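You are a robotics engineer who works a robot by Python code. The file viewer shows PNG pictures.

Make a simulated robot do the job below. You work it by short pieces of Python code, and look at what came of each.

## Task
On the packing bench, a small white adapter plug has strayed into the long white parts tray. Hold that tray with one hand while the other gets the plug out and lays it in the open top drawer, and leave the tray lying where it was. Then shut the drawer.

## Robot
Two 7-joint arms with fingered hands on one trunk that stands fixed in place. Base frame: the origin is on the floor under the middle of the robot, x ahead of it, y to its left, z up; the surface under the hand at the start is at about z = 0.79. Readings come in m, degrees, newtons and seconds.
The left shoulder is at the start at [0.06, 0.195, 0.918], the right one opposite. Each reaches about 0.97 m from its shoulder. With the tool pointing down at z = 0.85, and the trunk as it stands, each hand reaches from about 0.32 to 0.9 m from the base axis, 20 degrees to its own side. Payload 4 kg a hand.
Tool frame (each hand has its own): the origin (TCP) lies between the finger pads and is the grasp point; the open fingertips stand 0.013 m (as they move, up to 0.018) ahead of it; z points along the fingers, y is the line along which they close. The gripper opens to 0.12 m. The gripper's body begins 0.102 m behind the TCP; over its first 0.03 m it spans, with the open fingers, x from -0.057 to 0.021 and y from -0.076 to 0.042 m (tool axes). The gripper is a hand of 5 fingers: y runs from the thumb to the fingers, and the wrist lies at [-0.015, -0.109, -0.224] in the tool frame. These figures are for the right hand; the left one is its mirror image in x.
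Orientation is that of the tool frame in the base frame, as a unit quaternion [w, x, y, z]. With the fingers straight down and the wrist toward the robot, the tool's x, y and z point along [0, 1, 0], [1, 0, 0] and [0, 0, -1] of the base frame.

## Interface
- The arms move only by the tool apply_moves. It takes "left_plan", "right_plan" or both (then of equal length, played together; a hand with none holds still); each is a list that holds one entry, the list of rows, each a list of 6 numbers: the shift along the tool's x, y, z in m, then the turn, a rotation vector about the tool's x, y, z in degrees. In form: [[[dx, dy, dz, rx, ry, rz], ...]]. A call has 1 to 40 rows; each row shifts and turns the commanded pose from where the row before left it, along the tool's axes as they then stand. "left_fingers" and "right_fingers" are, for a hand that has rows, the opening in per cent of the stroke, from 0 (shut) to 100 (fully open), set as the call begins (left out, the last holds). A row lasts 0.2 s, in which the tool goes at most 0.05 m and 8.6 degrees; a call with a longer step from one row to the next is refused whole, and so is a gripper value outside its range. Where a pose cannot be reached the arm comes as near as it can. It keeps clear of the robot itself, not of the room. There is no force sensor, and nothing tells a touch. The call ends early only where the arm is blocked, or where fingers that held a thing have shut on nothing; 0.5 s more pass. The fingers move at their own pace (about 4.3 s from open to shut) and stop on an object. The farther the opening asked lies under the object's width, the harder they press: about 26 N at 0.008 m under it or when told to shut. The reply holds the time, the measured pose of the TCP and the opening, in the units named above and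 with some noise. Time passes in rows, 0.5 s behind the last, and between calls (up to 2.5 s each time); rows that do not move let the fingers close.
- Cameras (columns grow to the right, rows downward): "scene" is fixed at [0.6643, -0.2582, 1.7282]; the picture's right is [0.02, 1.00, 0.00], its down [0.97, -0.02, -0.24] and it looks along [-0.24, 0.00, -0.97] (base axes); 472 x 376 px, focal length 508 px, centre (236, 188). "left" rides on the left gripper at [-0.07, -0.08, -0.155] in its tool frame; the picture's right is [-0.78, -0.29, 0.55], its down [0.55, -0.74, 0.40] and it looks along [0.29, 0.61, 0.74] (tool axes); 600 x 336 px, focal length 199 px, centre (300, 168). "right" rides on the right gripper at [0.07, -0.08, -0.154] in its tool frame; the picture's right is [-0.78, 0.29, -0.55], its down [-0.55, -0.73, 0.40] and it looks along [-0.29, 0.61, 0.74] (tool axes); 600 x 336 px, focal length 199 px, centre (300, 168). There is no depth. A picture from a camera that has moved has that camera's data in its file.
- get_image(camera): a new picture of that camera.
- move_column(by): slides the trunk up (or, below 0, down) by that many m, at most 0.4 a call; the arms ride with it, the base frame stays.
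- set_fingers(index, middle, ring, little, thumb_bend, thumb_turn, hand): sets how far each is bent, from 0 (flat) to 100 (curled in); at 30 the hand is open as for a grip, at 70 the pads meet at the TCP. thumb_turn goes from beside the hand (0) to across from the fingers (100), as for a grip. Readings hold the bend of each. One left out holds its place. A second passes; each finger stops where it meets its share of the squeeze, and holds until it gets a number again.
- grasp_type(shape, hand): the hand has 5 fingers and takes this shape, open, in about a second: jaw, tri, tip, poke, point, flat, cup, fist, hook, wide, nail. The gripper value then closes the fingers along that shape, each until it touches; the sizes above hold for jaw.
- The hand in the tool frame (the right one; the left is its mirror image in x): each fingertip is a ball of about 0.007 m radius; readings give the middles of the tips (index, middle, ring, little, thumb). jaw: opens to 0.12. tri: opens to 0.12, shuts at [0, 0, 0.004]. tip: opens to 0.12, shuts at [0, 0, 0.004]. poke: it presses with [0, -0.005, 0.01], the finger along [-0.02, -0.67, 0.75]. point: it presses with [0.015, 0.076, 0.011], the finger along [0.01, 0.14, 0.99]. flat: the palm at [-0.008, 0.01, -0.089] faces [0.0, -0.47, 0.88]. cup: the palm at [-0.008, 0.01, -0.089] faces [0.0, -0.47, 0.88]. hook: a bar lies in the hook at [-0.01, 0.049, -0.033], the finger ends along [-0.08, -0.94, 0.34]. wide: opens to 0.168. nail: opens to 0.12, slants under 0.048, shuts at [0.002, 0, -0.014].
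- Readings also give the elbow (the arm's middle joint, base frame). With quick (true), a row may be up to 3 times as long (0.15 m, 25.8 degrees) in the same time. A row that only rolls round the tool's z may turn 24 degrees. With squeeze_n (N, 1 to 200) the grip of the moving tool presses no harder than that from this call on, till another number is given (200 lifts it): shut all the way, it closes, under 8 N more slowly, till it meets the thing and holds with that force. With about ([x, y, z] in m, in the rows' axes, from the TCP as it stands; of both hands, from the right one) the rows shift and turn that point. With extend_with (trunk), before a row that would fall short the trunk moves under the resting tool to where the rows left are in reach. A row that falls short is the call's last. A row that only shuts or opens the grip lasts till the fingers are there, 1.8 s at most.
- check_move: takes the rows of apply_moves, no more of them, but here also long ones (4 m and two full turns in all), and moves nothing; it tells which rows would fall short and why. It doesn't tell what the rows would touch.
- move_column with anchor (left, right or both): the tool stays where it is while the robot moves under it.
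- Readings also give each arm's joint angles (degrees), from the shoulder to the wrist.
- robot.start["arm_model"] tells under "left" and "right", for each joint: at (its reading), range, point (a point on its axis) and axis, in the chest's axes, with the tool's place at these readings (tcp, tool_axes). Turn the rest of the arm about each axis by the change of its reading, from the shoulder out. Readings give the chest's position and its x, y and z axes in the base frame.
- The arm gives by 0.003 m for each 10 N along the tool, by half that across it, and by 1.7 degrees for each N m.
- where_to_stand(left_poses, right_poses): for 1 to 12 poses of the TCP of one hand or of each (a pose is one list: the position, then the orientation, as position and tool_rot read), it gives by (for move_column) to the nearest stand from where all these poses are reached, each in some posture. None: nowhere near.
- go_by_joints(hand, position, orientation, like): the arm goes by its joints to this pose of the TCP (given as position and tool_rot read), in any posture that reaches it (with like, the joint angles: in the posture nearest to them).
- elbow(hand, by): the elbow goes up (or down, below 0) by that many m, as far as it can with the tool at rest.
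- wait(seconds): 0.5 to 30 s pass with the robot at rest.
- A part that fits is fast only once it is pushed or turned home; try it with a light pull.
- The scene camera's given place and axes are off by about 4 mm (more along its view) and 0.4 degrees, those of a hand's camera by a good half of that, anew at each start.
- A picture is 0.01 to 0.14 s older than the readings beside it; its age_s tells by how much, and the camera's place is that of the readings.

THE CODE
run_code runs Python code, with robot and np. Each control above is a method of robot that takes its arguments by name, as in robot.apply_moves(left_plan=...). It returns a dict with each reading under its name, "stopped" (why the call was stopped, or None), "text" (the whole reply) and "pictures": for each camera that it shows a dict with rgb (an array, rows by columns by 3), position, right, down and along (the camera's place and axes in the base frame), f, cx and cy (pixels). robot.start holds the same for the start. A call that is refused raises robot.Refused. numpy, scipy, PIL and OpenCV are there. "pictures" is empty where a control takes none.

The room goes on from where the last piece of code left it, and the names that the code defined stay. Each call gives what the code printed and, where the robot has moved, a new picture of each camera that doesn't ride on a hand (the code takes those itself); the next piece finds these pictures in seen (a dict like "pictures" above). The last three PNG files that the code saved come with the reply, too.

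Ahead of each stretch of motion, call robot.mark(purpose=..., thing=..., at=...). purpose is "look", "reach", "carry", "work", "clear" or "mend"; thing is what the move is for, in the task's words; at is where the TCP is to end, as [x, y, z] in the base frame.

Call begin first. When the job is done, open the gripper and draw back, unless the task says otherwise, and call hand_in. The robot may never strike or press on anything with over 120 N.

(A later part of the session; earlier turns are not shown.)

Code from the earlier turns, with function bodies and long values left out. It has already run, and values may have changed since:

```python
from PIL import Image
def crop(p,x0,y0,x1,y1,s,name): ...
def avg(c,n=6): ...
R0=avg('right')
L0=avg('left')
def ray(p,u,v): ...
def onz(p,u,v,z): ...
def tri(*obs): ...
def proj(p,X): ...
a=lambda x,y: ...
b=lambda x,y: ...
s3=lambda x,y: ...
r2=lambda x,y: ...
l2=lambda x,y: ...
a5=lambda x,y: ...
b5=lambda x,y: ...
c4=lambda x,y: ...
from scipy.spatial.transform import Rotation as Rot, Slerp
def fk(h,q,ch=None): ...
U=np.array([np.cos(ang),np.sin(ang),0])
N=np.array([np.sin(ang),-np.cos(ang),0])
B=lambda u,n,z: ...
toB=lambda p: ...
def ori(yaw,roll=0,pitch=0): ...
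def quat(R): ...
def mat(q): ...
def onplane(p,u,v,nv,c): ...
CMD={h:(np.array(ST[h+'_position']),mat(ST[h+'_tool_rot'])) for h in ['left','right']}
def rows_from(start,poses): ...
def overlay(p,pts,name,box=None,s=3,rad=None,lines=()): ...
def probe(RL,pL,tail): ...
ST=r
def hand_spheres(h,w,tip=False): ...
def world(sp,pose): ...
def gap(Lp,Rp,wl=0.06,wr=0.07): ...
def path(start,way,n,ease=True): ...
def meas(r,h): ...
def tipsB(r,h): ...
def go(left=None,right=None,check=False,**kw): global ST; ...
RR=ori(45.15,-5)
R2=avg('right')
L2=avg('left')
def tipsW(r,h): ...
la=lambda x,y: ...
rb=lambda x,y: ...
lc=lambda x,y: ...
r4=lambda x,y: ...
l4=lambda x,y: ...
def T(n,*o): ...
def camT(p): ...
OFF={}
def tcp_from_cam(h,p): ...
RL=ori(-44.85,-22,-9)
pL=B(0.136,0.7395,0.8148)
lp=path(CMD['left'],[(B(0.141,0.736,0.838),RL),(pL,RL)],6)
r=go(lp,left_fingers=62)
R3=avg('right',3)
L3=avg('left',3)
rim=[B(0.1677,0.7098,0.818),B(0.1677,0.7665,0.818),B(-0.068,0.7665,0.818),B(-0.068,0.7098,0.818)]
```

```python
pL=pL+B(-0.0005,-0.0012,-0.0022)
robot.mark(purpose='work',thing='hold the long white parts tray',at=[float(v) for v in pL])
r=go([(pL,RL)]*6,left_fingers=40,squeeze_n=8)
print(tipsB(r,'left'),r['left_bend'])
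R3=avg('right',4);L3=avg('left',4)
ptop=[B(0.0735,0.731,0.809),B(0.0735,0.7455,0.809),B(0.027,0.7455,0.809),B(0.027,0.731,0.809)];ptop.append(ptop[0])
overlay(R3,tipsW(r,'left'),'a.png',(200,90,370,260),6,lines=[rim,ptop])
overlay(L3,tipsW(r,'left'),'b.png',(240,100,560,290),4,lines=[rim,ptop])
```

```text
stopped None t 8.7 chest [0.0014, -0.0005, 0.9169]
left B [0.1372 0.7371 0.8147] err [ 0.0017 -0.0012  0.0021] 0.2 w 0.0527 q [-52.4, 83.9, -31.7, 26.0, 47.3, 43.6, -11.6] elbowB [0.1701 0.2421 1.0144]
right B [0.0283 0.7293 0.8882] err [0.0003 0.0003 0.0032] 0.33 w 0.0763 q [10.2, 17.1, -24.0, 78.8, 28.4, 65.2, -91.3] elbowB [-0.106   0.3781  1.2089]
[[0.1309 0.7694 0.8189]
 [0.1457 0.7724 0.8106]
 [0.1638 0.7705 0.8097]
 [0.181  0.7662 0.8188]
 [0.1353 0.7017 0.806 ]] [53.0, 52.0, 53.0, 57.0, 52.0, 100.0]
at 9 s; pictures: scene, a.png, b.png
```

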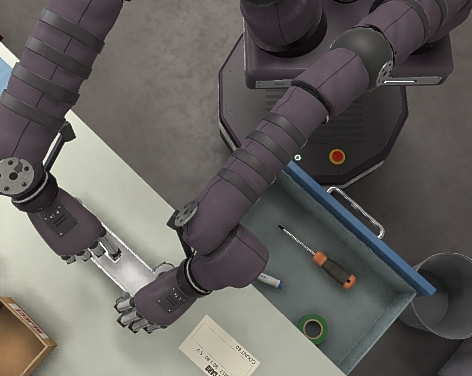

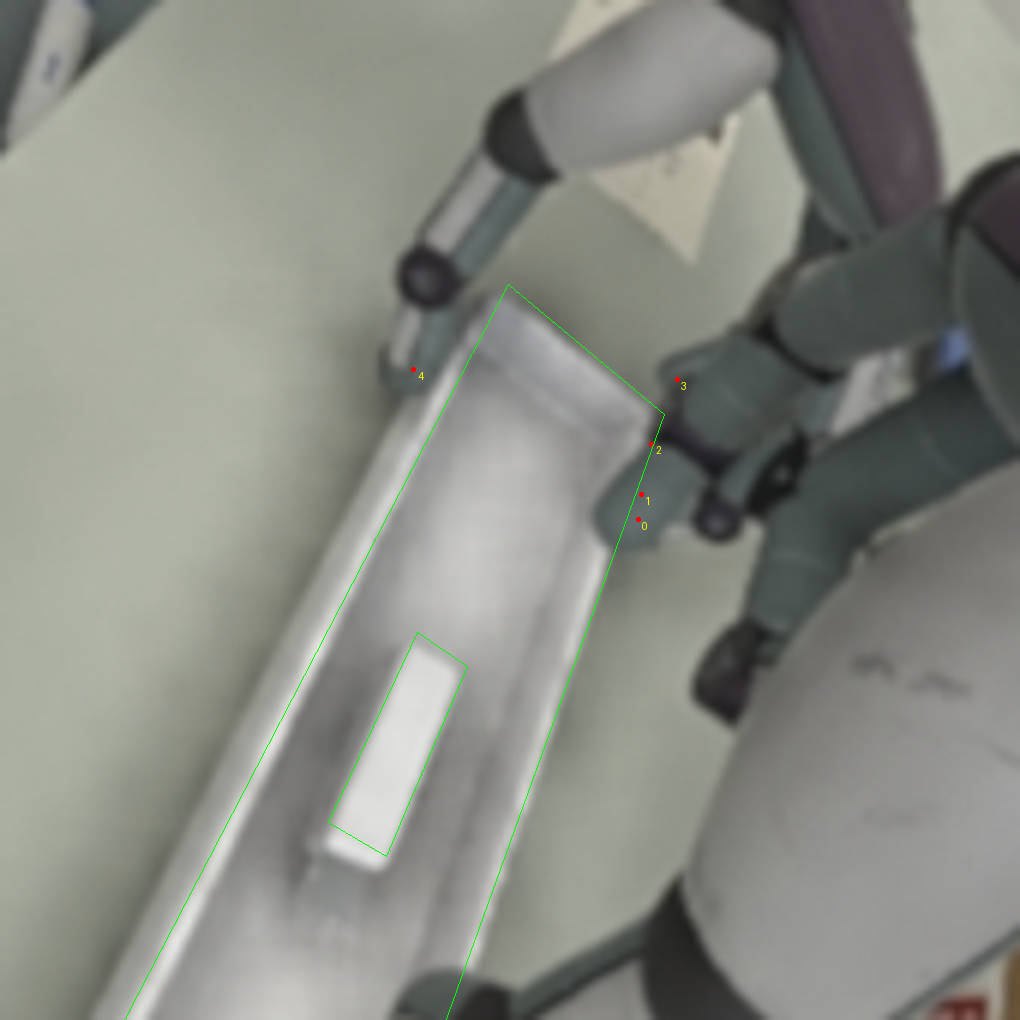

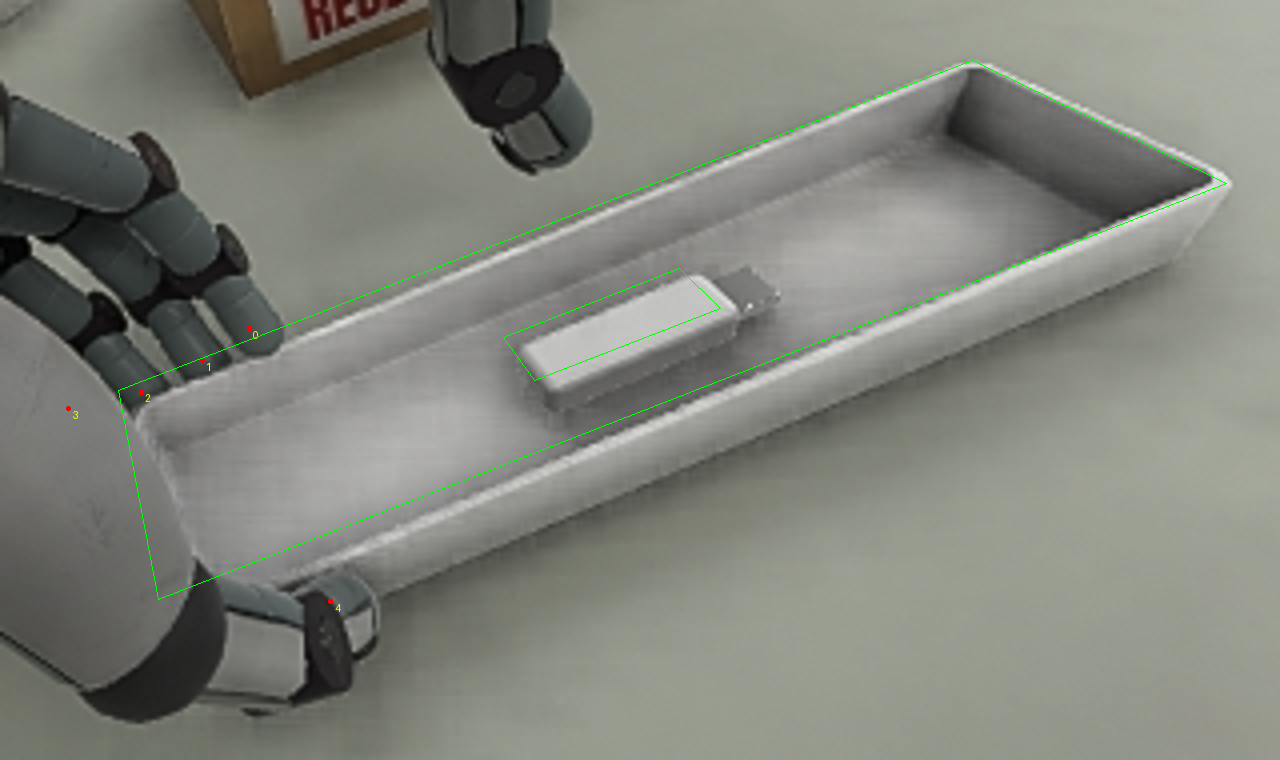

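```python
r6=lambda x,y:(R3,200+x/6,90+y/6)
l4=lambda x,y:(L3,240+x/4,100+y/4)
X=[T('back near',l4(552,394),r6(416,640)),T('back far',l4(519,350),r6(466,673)),T('front near',l4(738,315),r6(328,828)),T('front far',l4(698,273),r6(389,860))]
T('usb near',l4(780,295),r6(300,897))
pR=B(0.0415,0.7362,0.8085)
rp=path(CMD['right'],[(B(0.039,0.735,0.84),RR),(pR,RR)],7)
print(min(gap((pL,RL),y,0.057,0.076) for y in rp))
robot.mark(purpose='reach',thing='small white adapter plug',at=[float(v) for v in pR])
r=go(None,rp)
print(tipsB(r,'right'))
R4=avg('right',4);L4=avg('left',4)
overlay(R4,[tipsW(r,'right')[i] for i in (0,4)],'a.png',(240,150,350,290),7)
overlay(L4,[tipsW(r,'right')[i] for i in (0,4)],'b.png',(330,120,480,230),8)
```

```text
back near [0.0715 0.7296 0.8074] [0.0023, 0.0023]
back far [0.0717 0.7443 0.8071] [0.0022, 0.0022]
front near [0.0252 0.7295 0.8093] [0.0017, 0.0017]
front far [0.0253 0.7436 0.8106] [0.0019, 0.0019]
usb near [0.0122 0.7317 0.8065] [0.0013, 0.0013]
(0.033, 8, 0)
stopped None t 10.6 chest [0.0015, -0.0005, 0.9169]
left B [0.1372 0.7372 0.815 ] err [ 0.0017 -0.0011  0.0024] 0.24 w 0.0517 q [-52.4, 83.9, -31.7, 26.1, 47.4, 43.6, -11.6] elbowB [0.1654 0.2445 1.0175]
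right B [0.0421 0.7362 0.8114] err [0.0006 0.     0.0029] 0.33 w 0.0763 q [13.9, 23.1, -22.0, 81.9, 33.0, 58.1, -97.9] elbowB [-0.0914  0.4073  1.1881]
[[ 0.0875  0.7367  0.8071]
 [ 0.035   0.7396  0.8675]
 [ 0.0323  0.7541  0.8778]
 [ 0.0314  0.7672  0.8878]
 [-0.0036  0.7366  0.8073]]
at 11 s; pictures: scene, a.png, b.png
```

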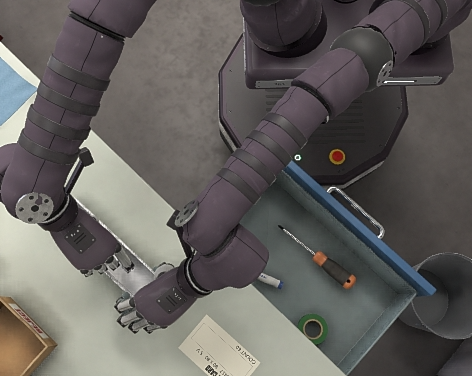

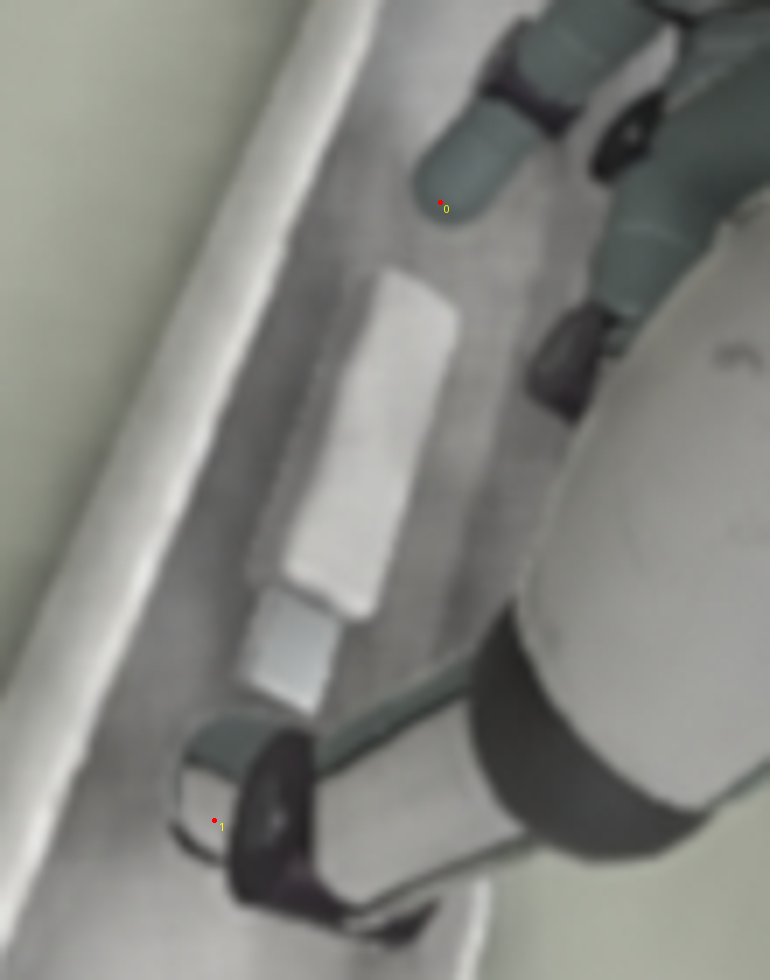

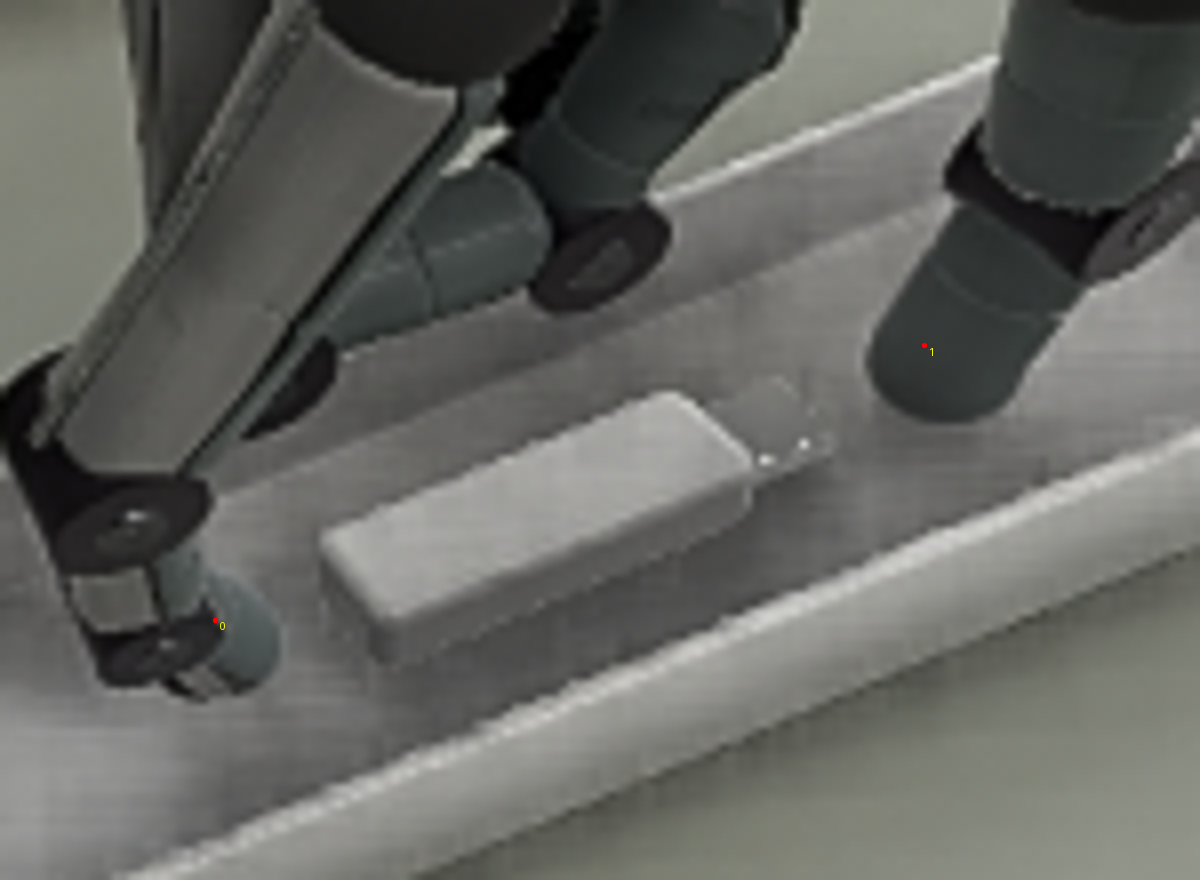

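```python
r7=lambda x,y:(R4,240+x/7,150+y/7)
l8=lambda x,y:(L4,330+x/8,120+y/8)
T('back near',l8(388,626),r7(388,266));T('back far',l8(320,537),r7(463,315));T('front near',l8(756,468),r7(284,562));T('front far',l8(673,388),r7(376,606))
T('usb near',l8(833,432),r7(245,678));T('usb far',l8(780,372),r7(313,715))
T('back near bottom',l8(392,668),r7(352,285));T('front near bottom',l8(750,512),r7(246,580))
T('index',l8(219,635),r7(453,184));T('thumb',l8(942,350),r7(232,785))
```

```text
back near [0.0707 0.7294 0.808 ] [0.002, 0.002]
back far [0.0712 0.7437 0.8085] [0.0019, 0.0019]
front near [0.0248 0.7299 0.8097] [0.0017, 0.0017]
front far [0.0256 0.7435 0.8112] [0.0019, 0.0019]
usb near [0.0118 0.7329 0.8057] [0.0015, 0.0015]
usb far [0.0115 0.7425 0.8072] [0.0016, 0.0016]
back near bottom [0.0702 0.7294 0.7994] [0.0021, 0.0021]
front near bottom [0.0238 0.7303 0.8009] [0.0019, 0.0019]
index [0.0887 0.7344 0.8101] [0.0014, 0.0014]
thumb [-0.0009  0.7332  0.8123] [0.001, 0.001]
at 11 s; pictures: none, as the robot has not moved
```

```python
pR=pR+B(-0.001,0.0013,-0.0032)
robot.mark(purpose='reach',thing='small white adapter plug',at=[float(v) for v in pR])
r=go(None,[(pR,RR)]*6,right_fingers=30,squeeze_n=7)
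print(tipsB(r,'right'))
R4=avg('right',4);L4=avg('left',4)
overlay(R4,[tipsW(r,'right')[i] for i in (0,4)],'a.png',(240,150,350,290),7)
overlay(L4,[tipsW(r,'right')[i] for i in (0,4)],'b.png',(330,120,480,230),8)
```

```text
stopped None t 12.3 chest [0.0013, -0.0004, 0.9169]
left B [0.1371 0.7372 0.8151] err [ 0.0016 -0.0011  0.0025] 0.31 w 0.0516 q [-52.4, 83.9, -31.7, 26.1, 47.4, 43.5, -11.5] elbowB [0.1654 0.2445 1.0175]
right B [0.0417 0.7363 0.8082] err [ 0.0012 -0.0012  0.0029] 0.23 w 0.0546 q [14.0, 23.3, -22.0, 81.9, 33.0, 57.9, -98.1] elbowB [-0.0937  0.4062  1.1875]
[[0.0748 0.7368 0.8043]
 [0.0357 0.7385 0.8772]
 [0.0334 0.7531 0.8867]
 [0.0317 0.7672 0.8934]
 [0.0038 0.7365 0.8039]]
at 12 s; pictures: scene, a.png, b.png
```

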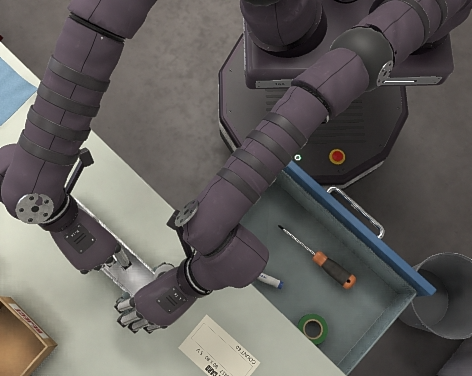

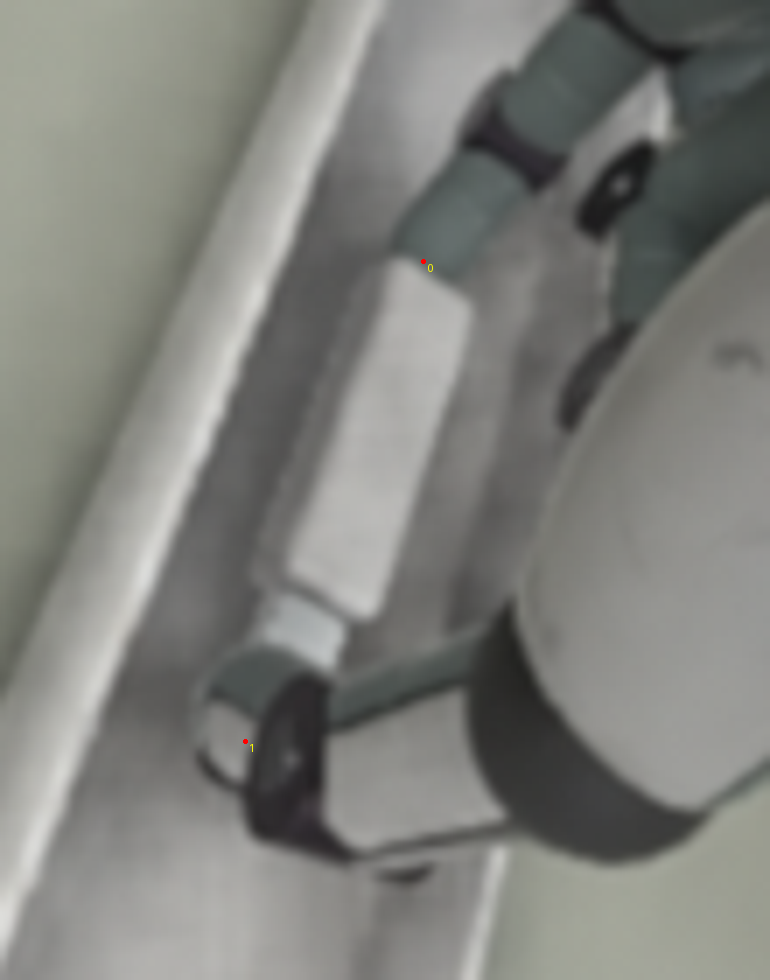

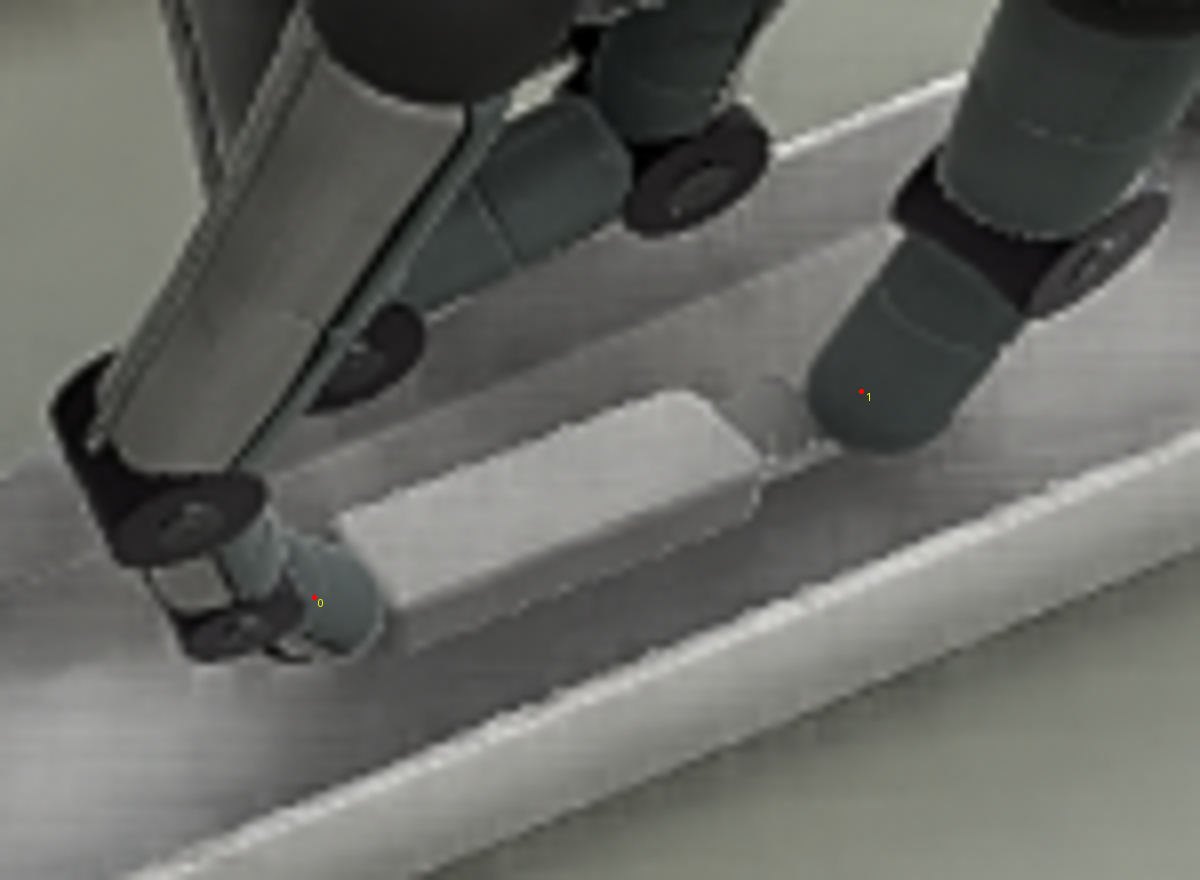

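```python
p1=pR+B(-0.002,-0.003,0.042)
robot.mark(purpose='carry',thing='small white adapter plug',at=[float(v) for v in B(0.24,0.505,0.652)])
r=go(None,path(CMD['right'],[(p1,RR)],6))
print(tipsB(r,'right'))
R5=avg('right',4);L5=avg('left',4)
overlay(R5,[tipsW(r,'right')[i] for i in (0,4)],'a.png',(240,150,350,290),7)
overlay(L5,[tipsW(r,'right')[i] for i in (0,4)],'b.png',(300,80,500,230),6)
crop(R5,0,0,600,336,2,'c.png')
```

```text
stopped None t 13.9 chest [0.0014, -0.0005, 0.9169]
left B [0.1372 0.7374 0.8152] err [ 0.0017 -0.0009  0.0026] 0.31 w 0.0516 q [-52.4, 83.9, -31.7, 26.1, 47.4, 43.5, -11.4] elbowB [0.1654 0.2445 1.0175]
right B [0.0394 0.7334 0.8501] err [ 0.0009 -0.0011  0.0028] 0.33 w 0.0489 q [12.3, 20.1, -22.2, 80.6, 30.3, 61.2, -94.1] elbowB [-0.0995  0.3947  1.2016]
[[0.0688 0.7342 0.8459]
 [0.0342 0.7351 0.9201]
 [0.0327 0.7511 0.9302]
 [0.0317 0.7632 0.9374]
 [0.0058 0.7337 0.8471]]
at 14 s; pictures: scene, a.png, b.png, c.png
```

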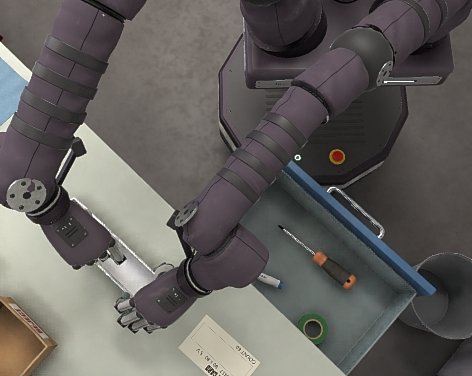

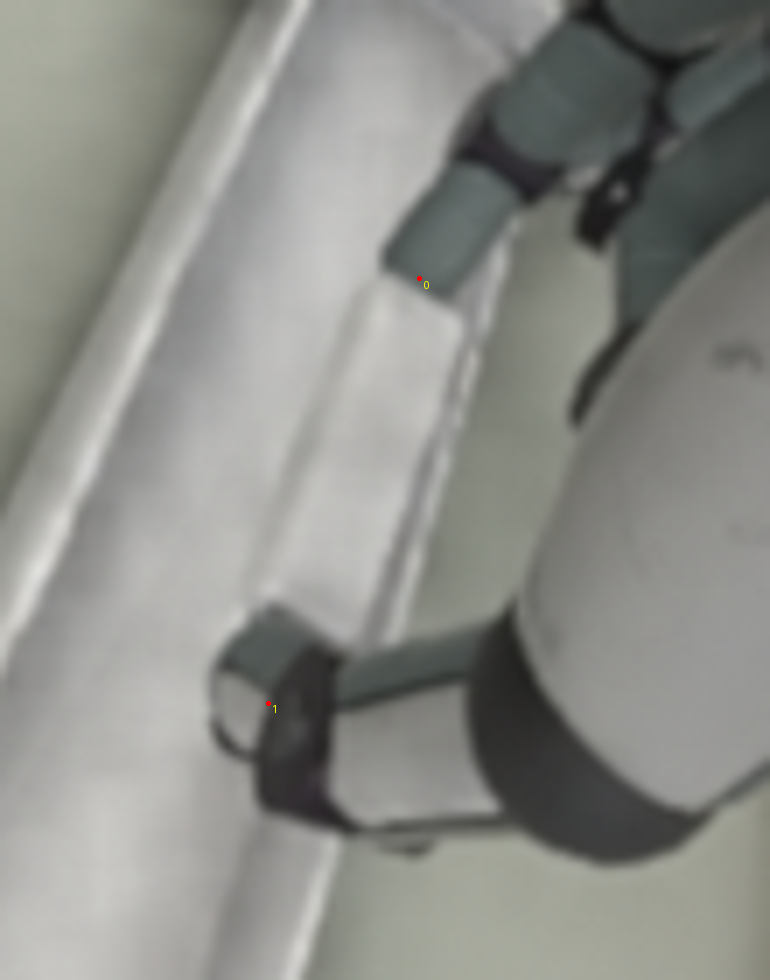

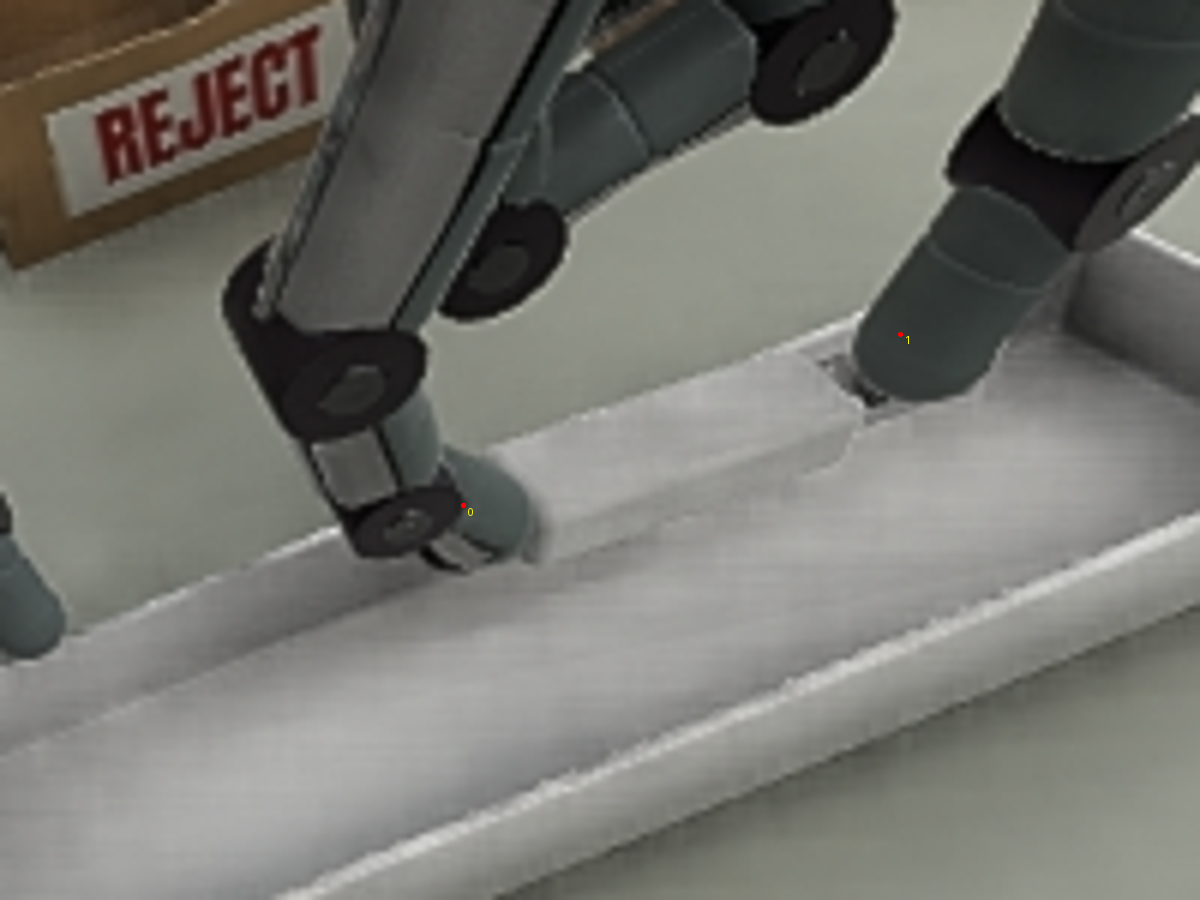

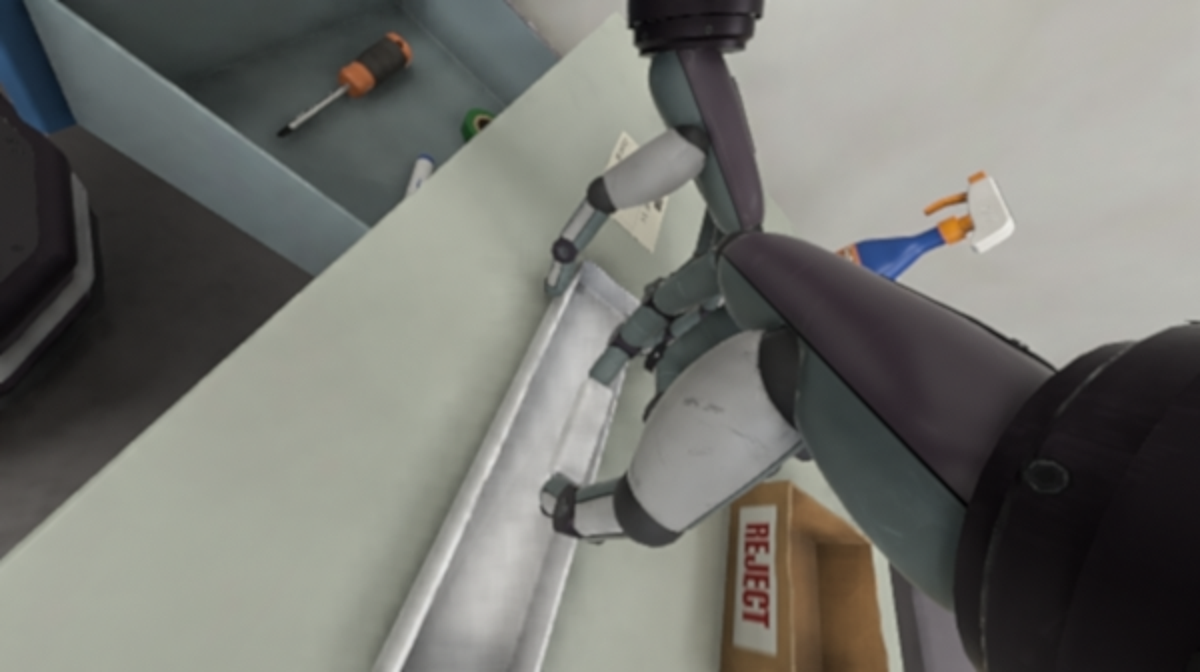

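```python
def crope(p,x0,y0,x1,y1,s,name,lo=60,hi=200):
    a_=np.clip((p['rgb'][y0:y1,x0:x1].astype(float)-lo)/(hi-lo),0,1)*255
    Image.fromarray(a_.astype(np.uint8)).resize(((x1-x0)*s,(y1-y0)*s),Image.BICUBIC).save(name)
R6=avg('right',8);L6=avg('left',8)
crope(L6,360,115,480,190,11,'a.png',50,185)
crope(R6,255,175,320,270,11,'b.png',80,215)
crope(L4,350,150,460,215,12,'c.png',40,170)
print(np.abs(L6['rgb'][115:190,360:480].astype(float)-L5['rgb'][115:190,360:480]).max())
```

```text
12.0
at 14 s; pictures: a.png, b.png, c.png
```

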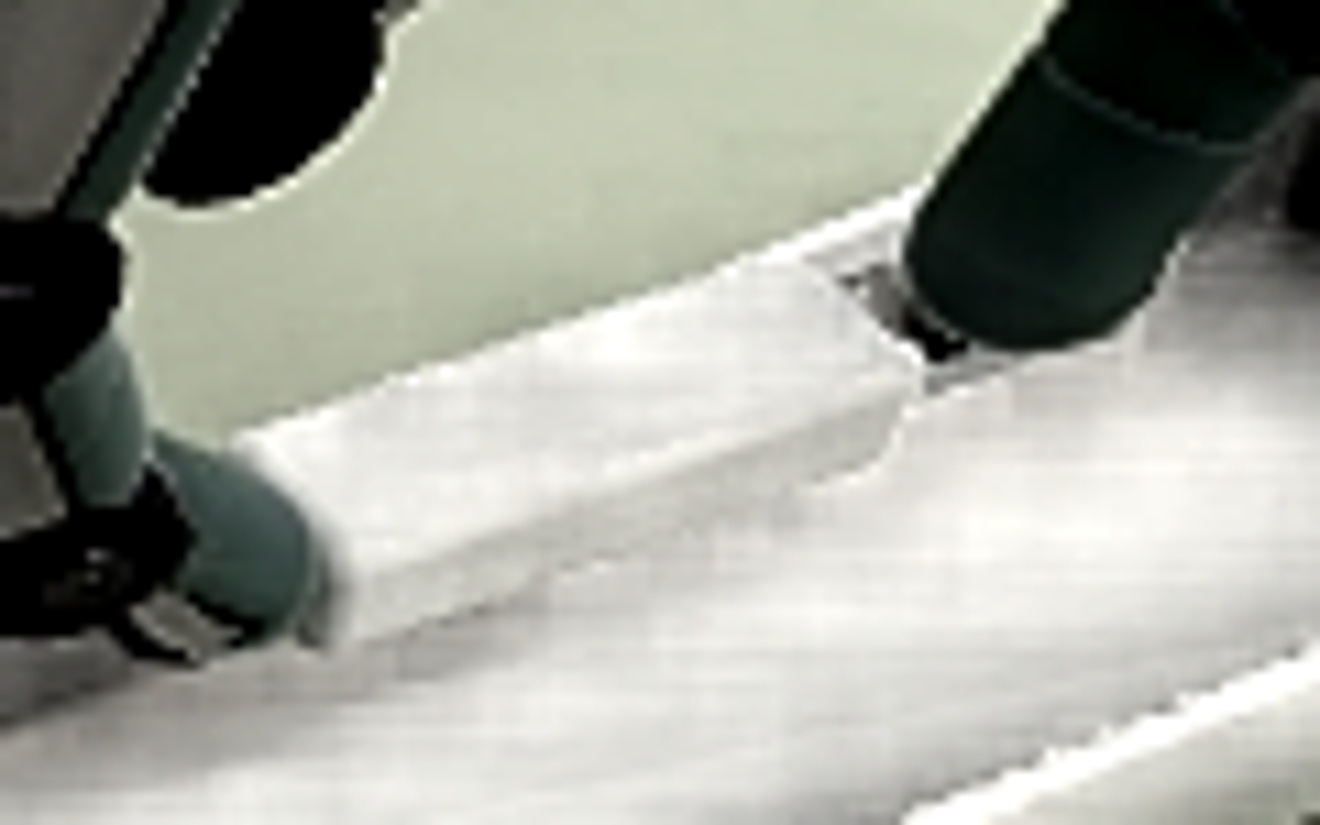

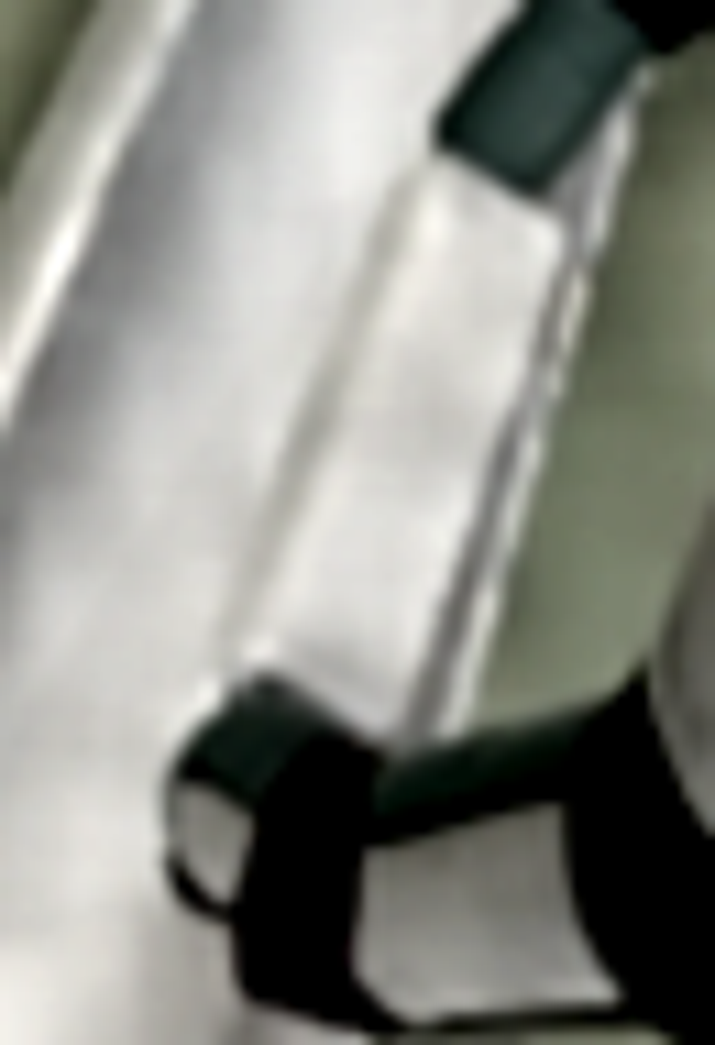

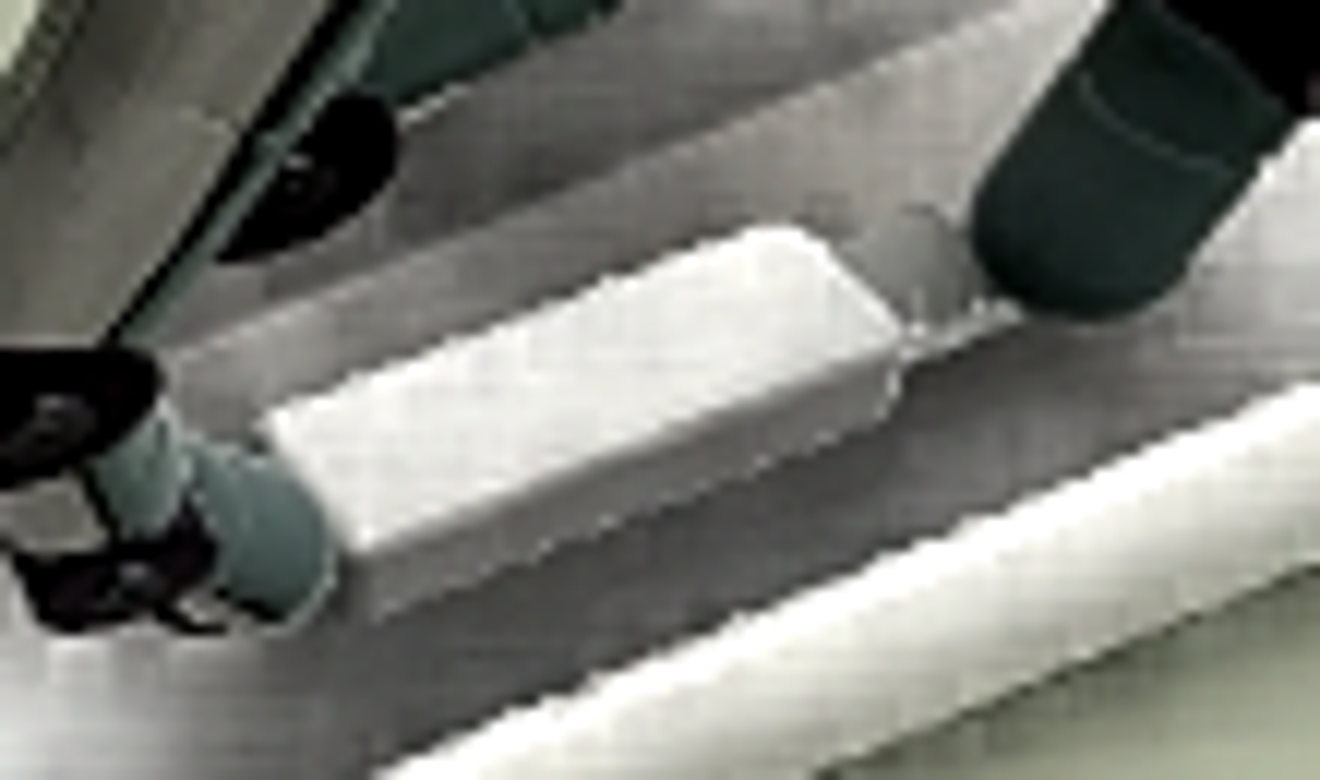

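```python
l11=lambda x,y:(L6,360+x/11,115+y/11)
r11=lambda x,y:(R6,255+x/11,175+y/11)
T('back near',l11(362,580),r11(438,152));T('back far',l11(238,436),r11(566,216));T('front near',l11(925,368),r11(252,652));T('front far',l11(800,255),r11(402,735))
T('thumb',l11(1030,238),r11(262,805));T('index',l11(232,545),r11(485,160))
print(ST['right_fingertips'],ST['right_bend'])
```

```text
back near [0.0626 0.7245 0.8495] [0.0016, 0.0016]
back far [0.0635 0.7381 0.8522] [0.0012, 0.0012]
front near [0.0173 0.7272 0.8454] [0.0015, 0.0015]
front far [0.0168 0.7407 0.8471] [0.0022, 0.0022]
thumb [0.0065 0.7311 0.8493] [0.001, 0.001]
index [0.0671 0.7319 0.8473] [0.0004, 0.0004]
[[-0.0003, 0.0293, 0.0044], [-0.0077, -0.0049, -0.0696], [-0.0245, -0.0063, -0.0783], [-0.0372, -0.0072, -0.0844], [-0.0001, -0.0337, 0.0028]] [55.0, 100.0, 100.0, 100.0, 53.0, 100.0]
at 14 s; pictures: none, as the robot has not moved
```

```python
def boxgap(sp,lo,hi):
    P_=np.c_[sp[:,:3]@U,sp[:,:3]@N,sp[:,2]]
    d=np.linalg.norm(np.maximum(np.maximum(np.array(lo)-P_,P_-np.array(hi)),0),axis=1)-sp[:,3]
    return round(float(d.min()),3)
def seggap(sp,a_,b_,r):
    v=b_-a_;t=np.clip((sp[:,:3]-a_)@v/(v@v),0,1)
    return round(float((np.linalg.norm(sp[:,:3]-a_-t[:,None]*v,axis=1)-sp[:,3]-r).min()),3)
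BOX=dict(bench=([-1,0.597,0.765],[0.6,1.3,0.797]),side=([0.137,0.385,0.62],[0.145,0.62,0.745]),front=([0.12,0.367,0.61],[0.535,0.39,0.77]))
Lpts=fk('left',ST['left_joint angles'])[2]
def report(rp):
    for y in rp:
        sp=world(hand_spheres('right',0.05,True),y)
        print(toB(y[0]),'hand',gap((pL,RL),y,0.057,0.05)[0],'forearm',seggap(sp,Lpts[3],Lpts[5],0.055),{k:boxgap(sp,*v) for k,v in BOX.items()})
W1=(B(0.045,0.635,0.835),ori(45.15,-3,-4))
way=[(B(0.065,0.545,0.815),ori(45.15,-1,-9)),(B(0.135,0.503,0.779),ori(46,0,-13)),(B(0.2,0.5,0.765),ori(46,0,-13)),(B(0.235,0.503,0.715),ori(45.15,0,-7)),(B(0.245,0.505,0.665),ori(45.15,0,0))]
rp1=path(CMD['right'],[W1],6);rp2=path(W1,way,20)
report(rp1+rp2)
go(None,rp1+rp2,check=True)
# margin test: same path shifted toward the left arm
go(None,rp1+[(p+B(0.02,0,0.015),R) for p,R in rp2],check=True)
r2_=lambda x,y:(R5,x/2,y/2)
T('sd tip',r2_(277,136),l2(1004,556),s3(835,678),r2(220,378))
```

```text
[0.0392 0.7244 0.846 ] hand 0.047 forearm 0.142 {'bench': 0.036, 'side': 0.146, 'front': 0.334}
[0.0403 0.7065 0.8438] hand 0.042 forearm 0.133 {'bench': 0.034, 'side': 0.133, 'front': 0.316}
[0.0418 0.6848 0.8412] hand 0.041 forearm 0.125 {'bench': 0.032, 'side': 0.119, 'front': 0.294}
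[0.0432 0.663  0.8385] hand 0.038 forearm 0.118 {'bench': 0.029, 'side': 0.108, 'front': 0.273}
[0.0443 0.6451 0.8363] hand 0.034 forearm 0.114 {'bench': 0.026, 'side': 0.101, 'front': 0.255}
[0.045 0.635 0.835] hand 0.034 forearm 0.112 {'bench': 0.025, 'side': 0.098, 'front': 0.245}
[0.0445 0.6263 0.8341] hand 0.036 forearm 0.112 {'bench': 0.024, 'side': 0.097, 'front': 0.237}
[0.0443 0.614  0.8325] hand 0.039 forearm 0.112 {'bench': 0.022, 'side': 0.096, 'front': 0.225}
[0.0448 0.5988 0.8301] hand 0.039 forearm 0.111 {'bench': 0.019, 'side': 0.094, 'front': 0.21}
[0.0471 0.582  0.8267] hand 0.041 forearm 0.109 {'bench': 0.019, 'side': 0.091, 'front': 0.193}
[0.052  0.565  0.8223] hand 0.044 forearm 0.106 {'bench': 0.028, 'side': 0.085, 'front': 0.174}
[0.061  0.5494 0.8169] hand 0.049 forearm 0.1 {'bench': 0.037, 'side': 0.076, 'front': 0.157}
[0.075  0.5362 0.8099] hand 0.053 forearm 0.092 {'bench': 0.032, 'side': 0.064, 'front': 0.141}
[0.0927 0.5239 0.7998] hand 0.061 forearm 0.084 {'bench': 0.029, 'side': 0.049, 'front': 0.126}
[0.1127 0.5129 0.7888] hand 0.071 forearm 0.078 {'bench': 0.031, 'side': 0.038, 'front': 0.113}
[0.133  0.5038 0.7797] hand 0.079 forearm 0.073 {'bench': 0.037, 'side': 0.034, 'front': 0.102}
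[0.156  0.4989 0.7744] hand 0.074 forearm 0.067 {'bench': 0.041, 'side': 0.014, 'front': 0.097}
[0.1817 0.499  0.7703] hand 0.066 forearm 0.062 {'bench': 0.041, 'side': 0.008, 'front': 0.097}
[0.2019 0.5001 0.764 ] hand 0.054 forearm 0.054 {'bench': 0.04, 'side': 0.019, 'front': 0.098}
[0.2171 0.501  0.7494] hand 0.044 forearm 0.045 {'bench': 0.039, 'side': 0.028, 'front': 0.095}
[0.2289 0.5022 0.73  ] hand 0.039 forearm 0.032 {'bench': 0.038, 'side': 0.027, 'front': 0.09}
[0.2358 0.5031 0.7124] hand 0.039 forearm 0.025 {'bench': 0.036, 'side': 0.028, 'front': 0.078}
[0.2402 0.5039 0.697 ] hand 0.041 forearm 0.022 {'bench': 0.034, 'side': 0.032, 'front': 0.068}
[0.2431 0.5044 0.6835] hand 0.04 forearm 0.022 {'bench': 0.034, 'side': 0.037, 'front': 0.059}
[0.2445 0.5048 0.6726] hand 0.04 forearm 0.023 {'bench': 0.033, 'side': 0.04, 'front': 0.052}
[0.245 0.505 0.665] hand 0.04 forearm 0.024 {'bench': 0.033, 'side': 0.041, 'front': 0.047}
right_plan max step 0.026 2.6
every row is in reach
right 
right_plan max step 0.026 2.6
right hand would fall short: row 24 (row 24: the arm would meet the other arm; short by 0.006 m and 1.0 degrees; another posture of the arm reaches the last pose; with extend_with the robot looks for a place from which the rows are in reach)
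right 
sd tip [0.2281 0.4579 0.6323] [0.0022, 0.0006, 0.0023, 0.0038]
at 14 s; pictures: scene
```

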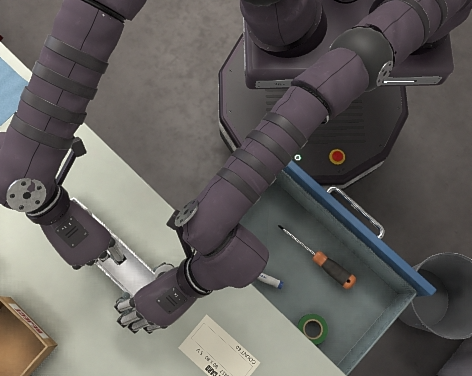

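```python
robot.mark(purpose='carry',thing='small white adapter plug',at=[float(v) for v in B(0.232,0.505,0.643)])
r=go(None,rp1)
print(r['right_fingertips'])
R7=avg('right',6);L7=avg('left',4)
crope(R7,255,175,320,270,11,'b.png',80,215)
crop(L7,400,100,600,336,4,'a.png')
crop(R7,0,0,600,336,2,'c.png')
```

```text
stopped None t 15.5 chest [0.0012, -0.0004, 0.9169]
left B [0.1373 0.7374 0.8151] err [ 0.0018 -0.0009  0.0025] 0.17 w 0.0516 q [-52.4, 83.9, -31.7, 25.9, 47.3, 43.5, -11.4] elbowB [0.1667 0.243  1.0145]
right B [0.0442 0.6346 0.8369] err [-0.0008 -0.0004  0.0019] 0.41 w 0.0489 q [8.6, 6.9, -21.5, 102.7, 31.6, 52.6, -96.8] elbowB [-0.1436  0.331   1.2346]
[[-0.0003, 0.0293, 0.0044], [-0.0077, -0.0049, -0.0696], [-0.0245, -0.0063, -0.0783], [-0.0372, -0.0072, -0.0844], [-0.0001, -0.0337, 0.0028]]
at 16 s; pictures: scene, b.png, a.png, c.png
```

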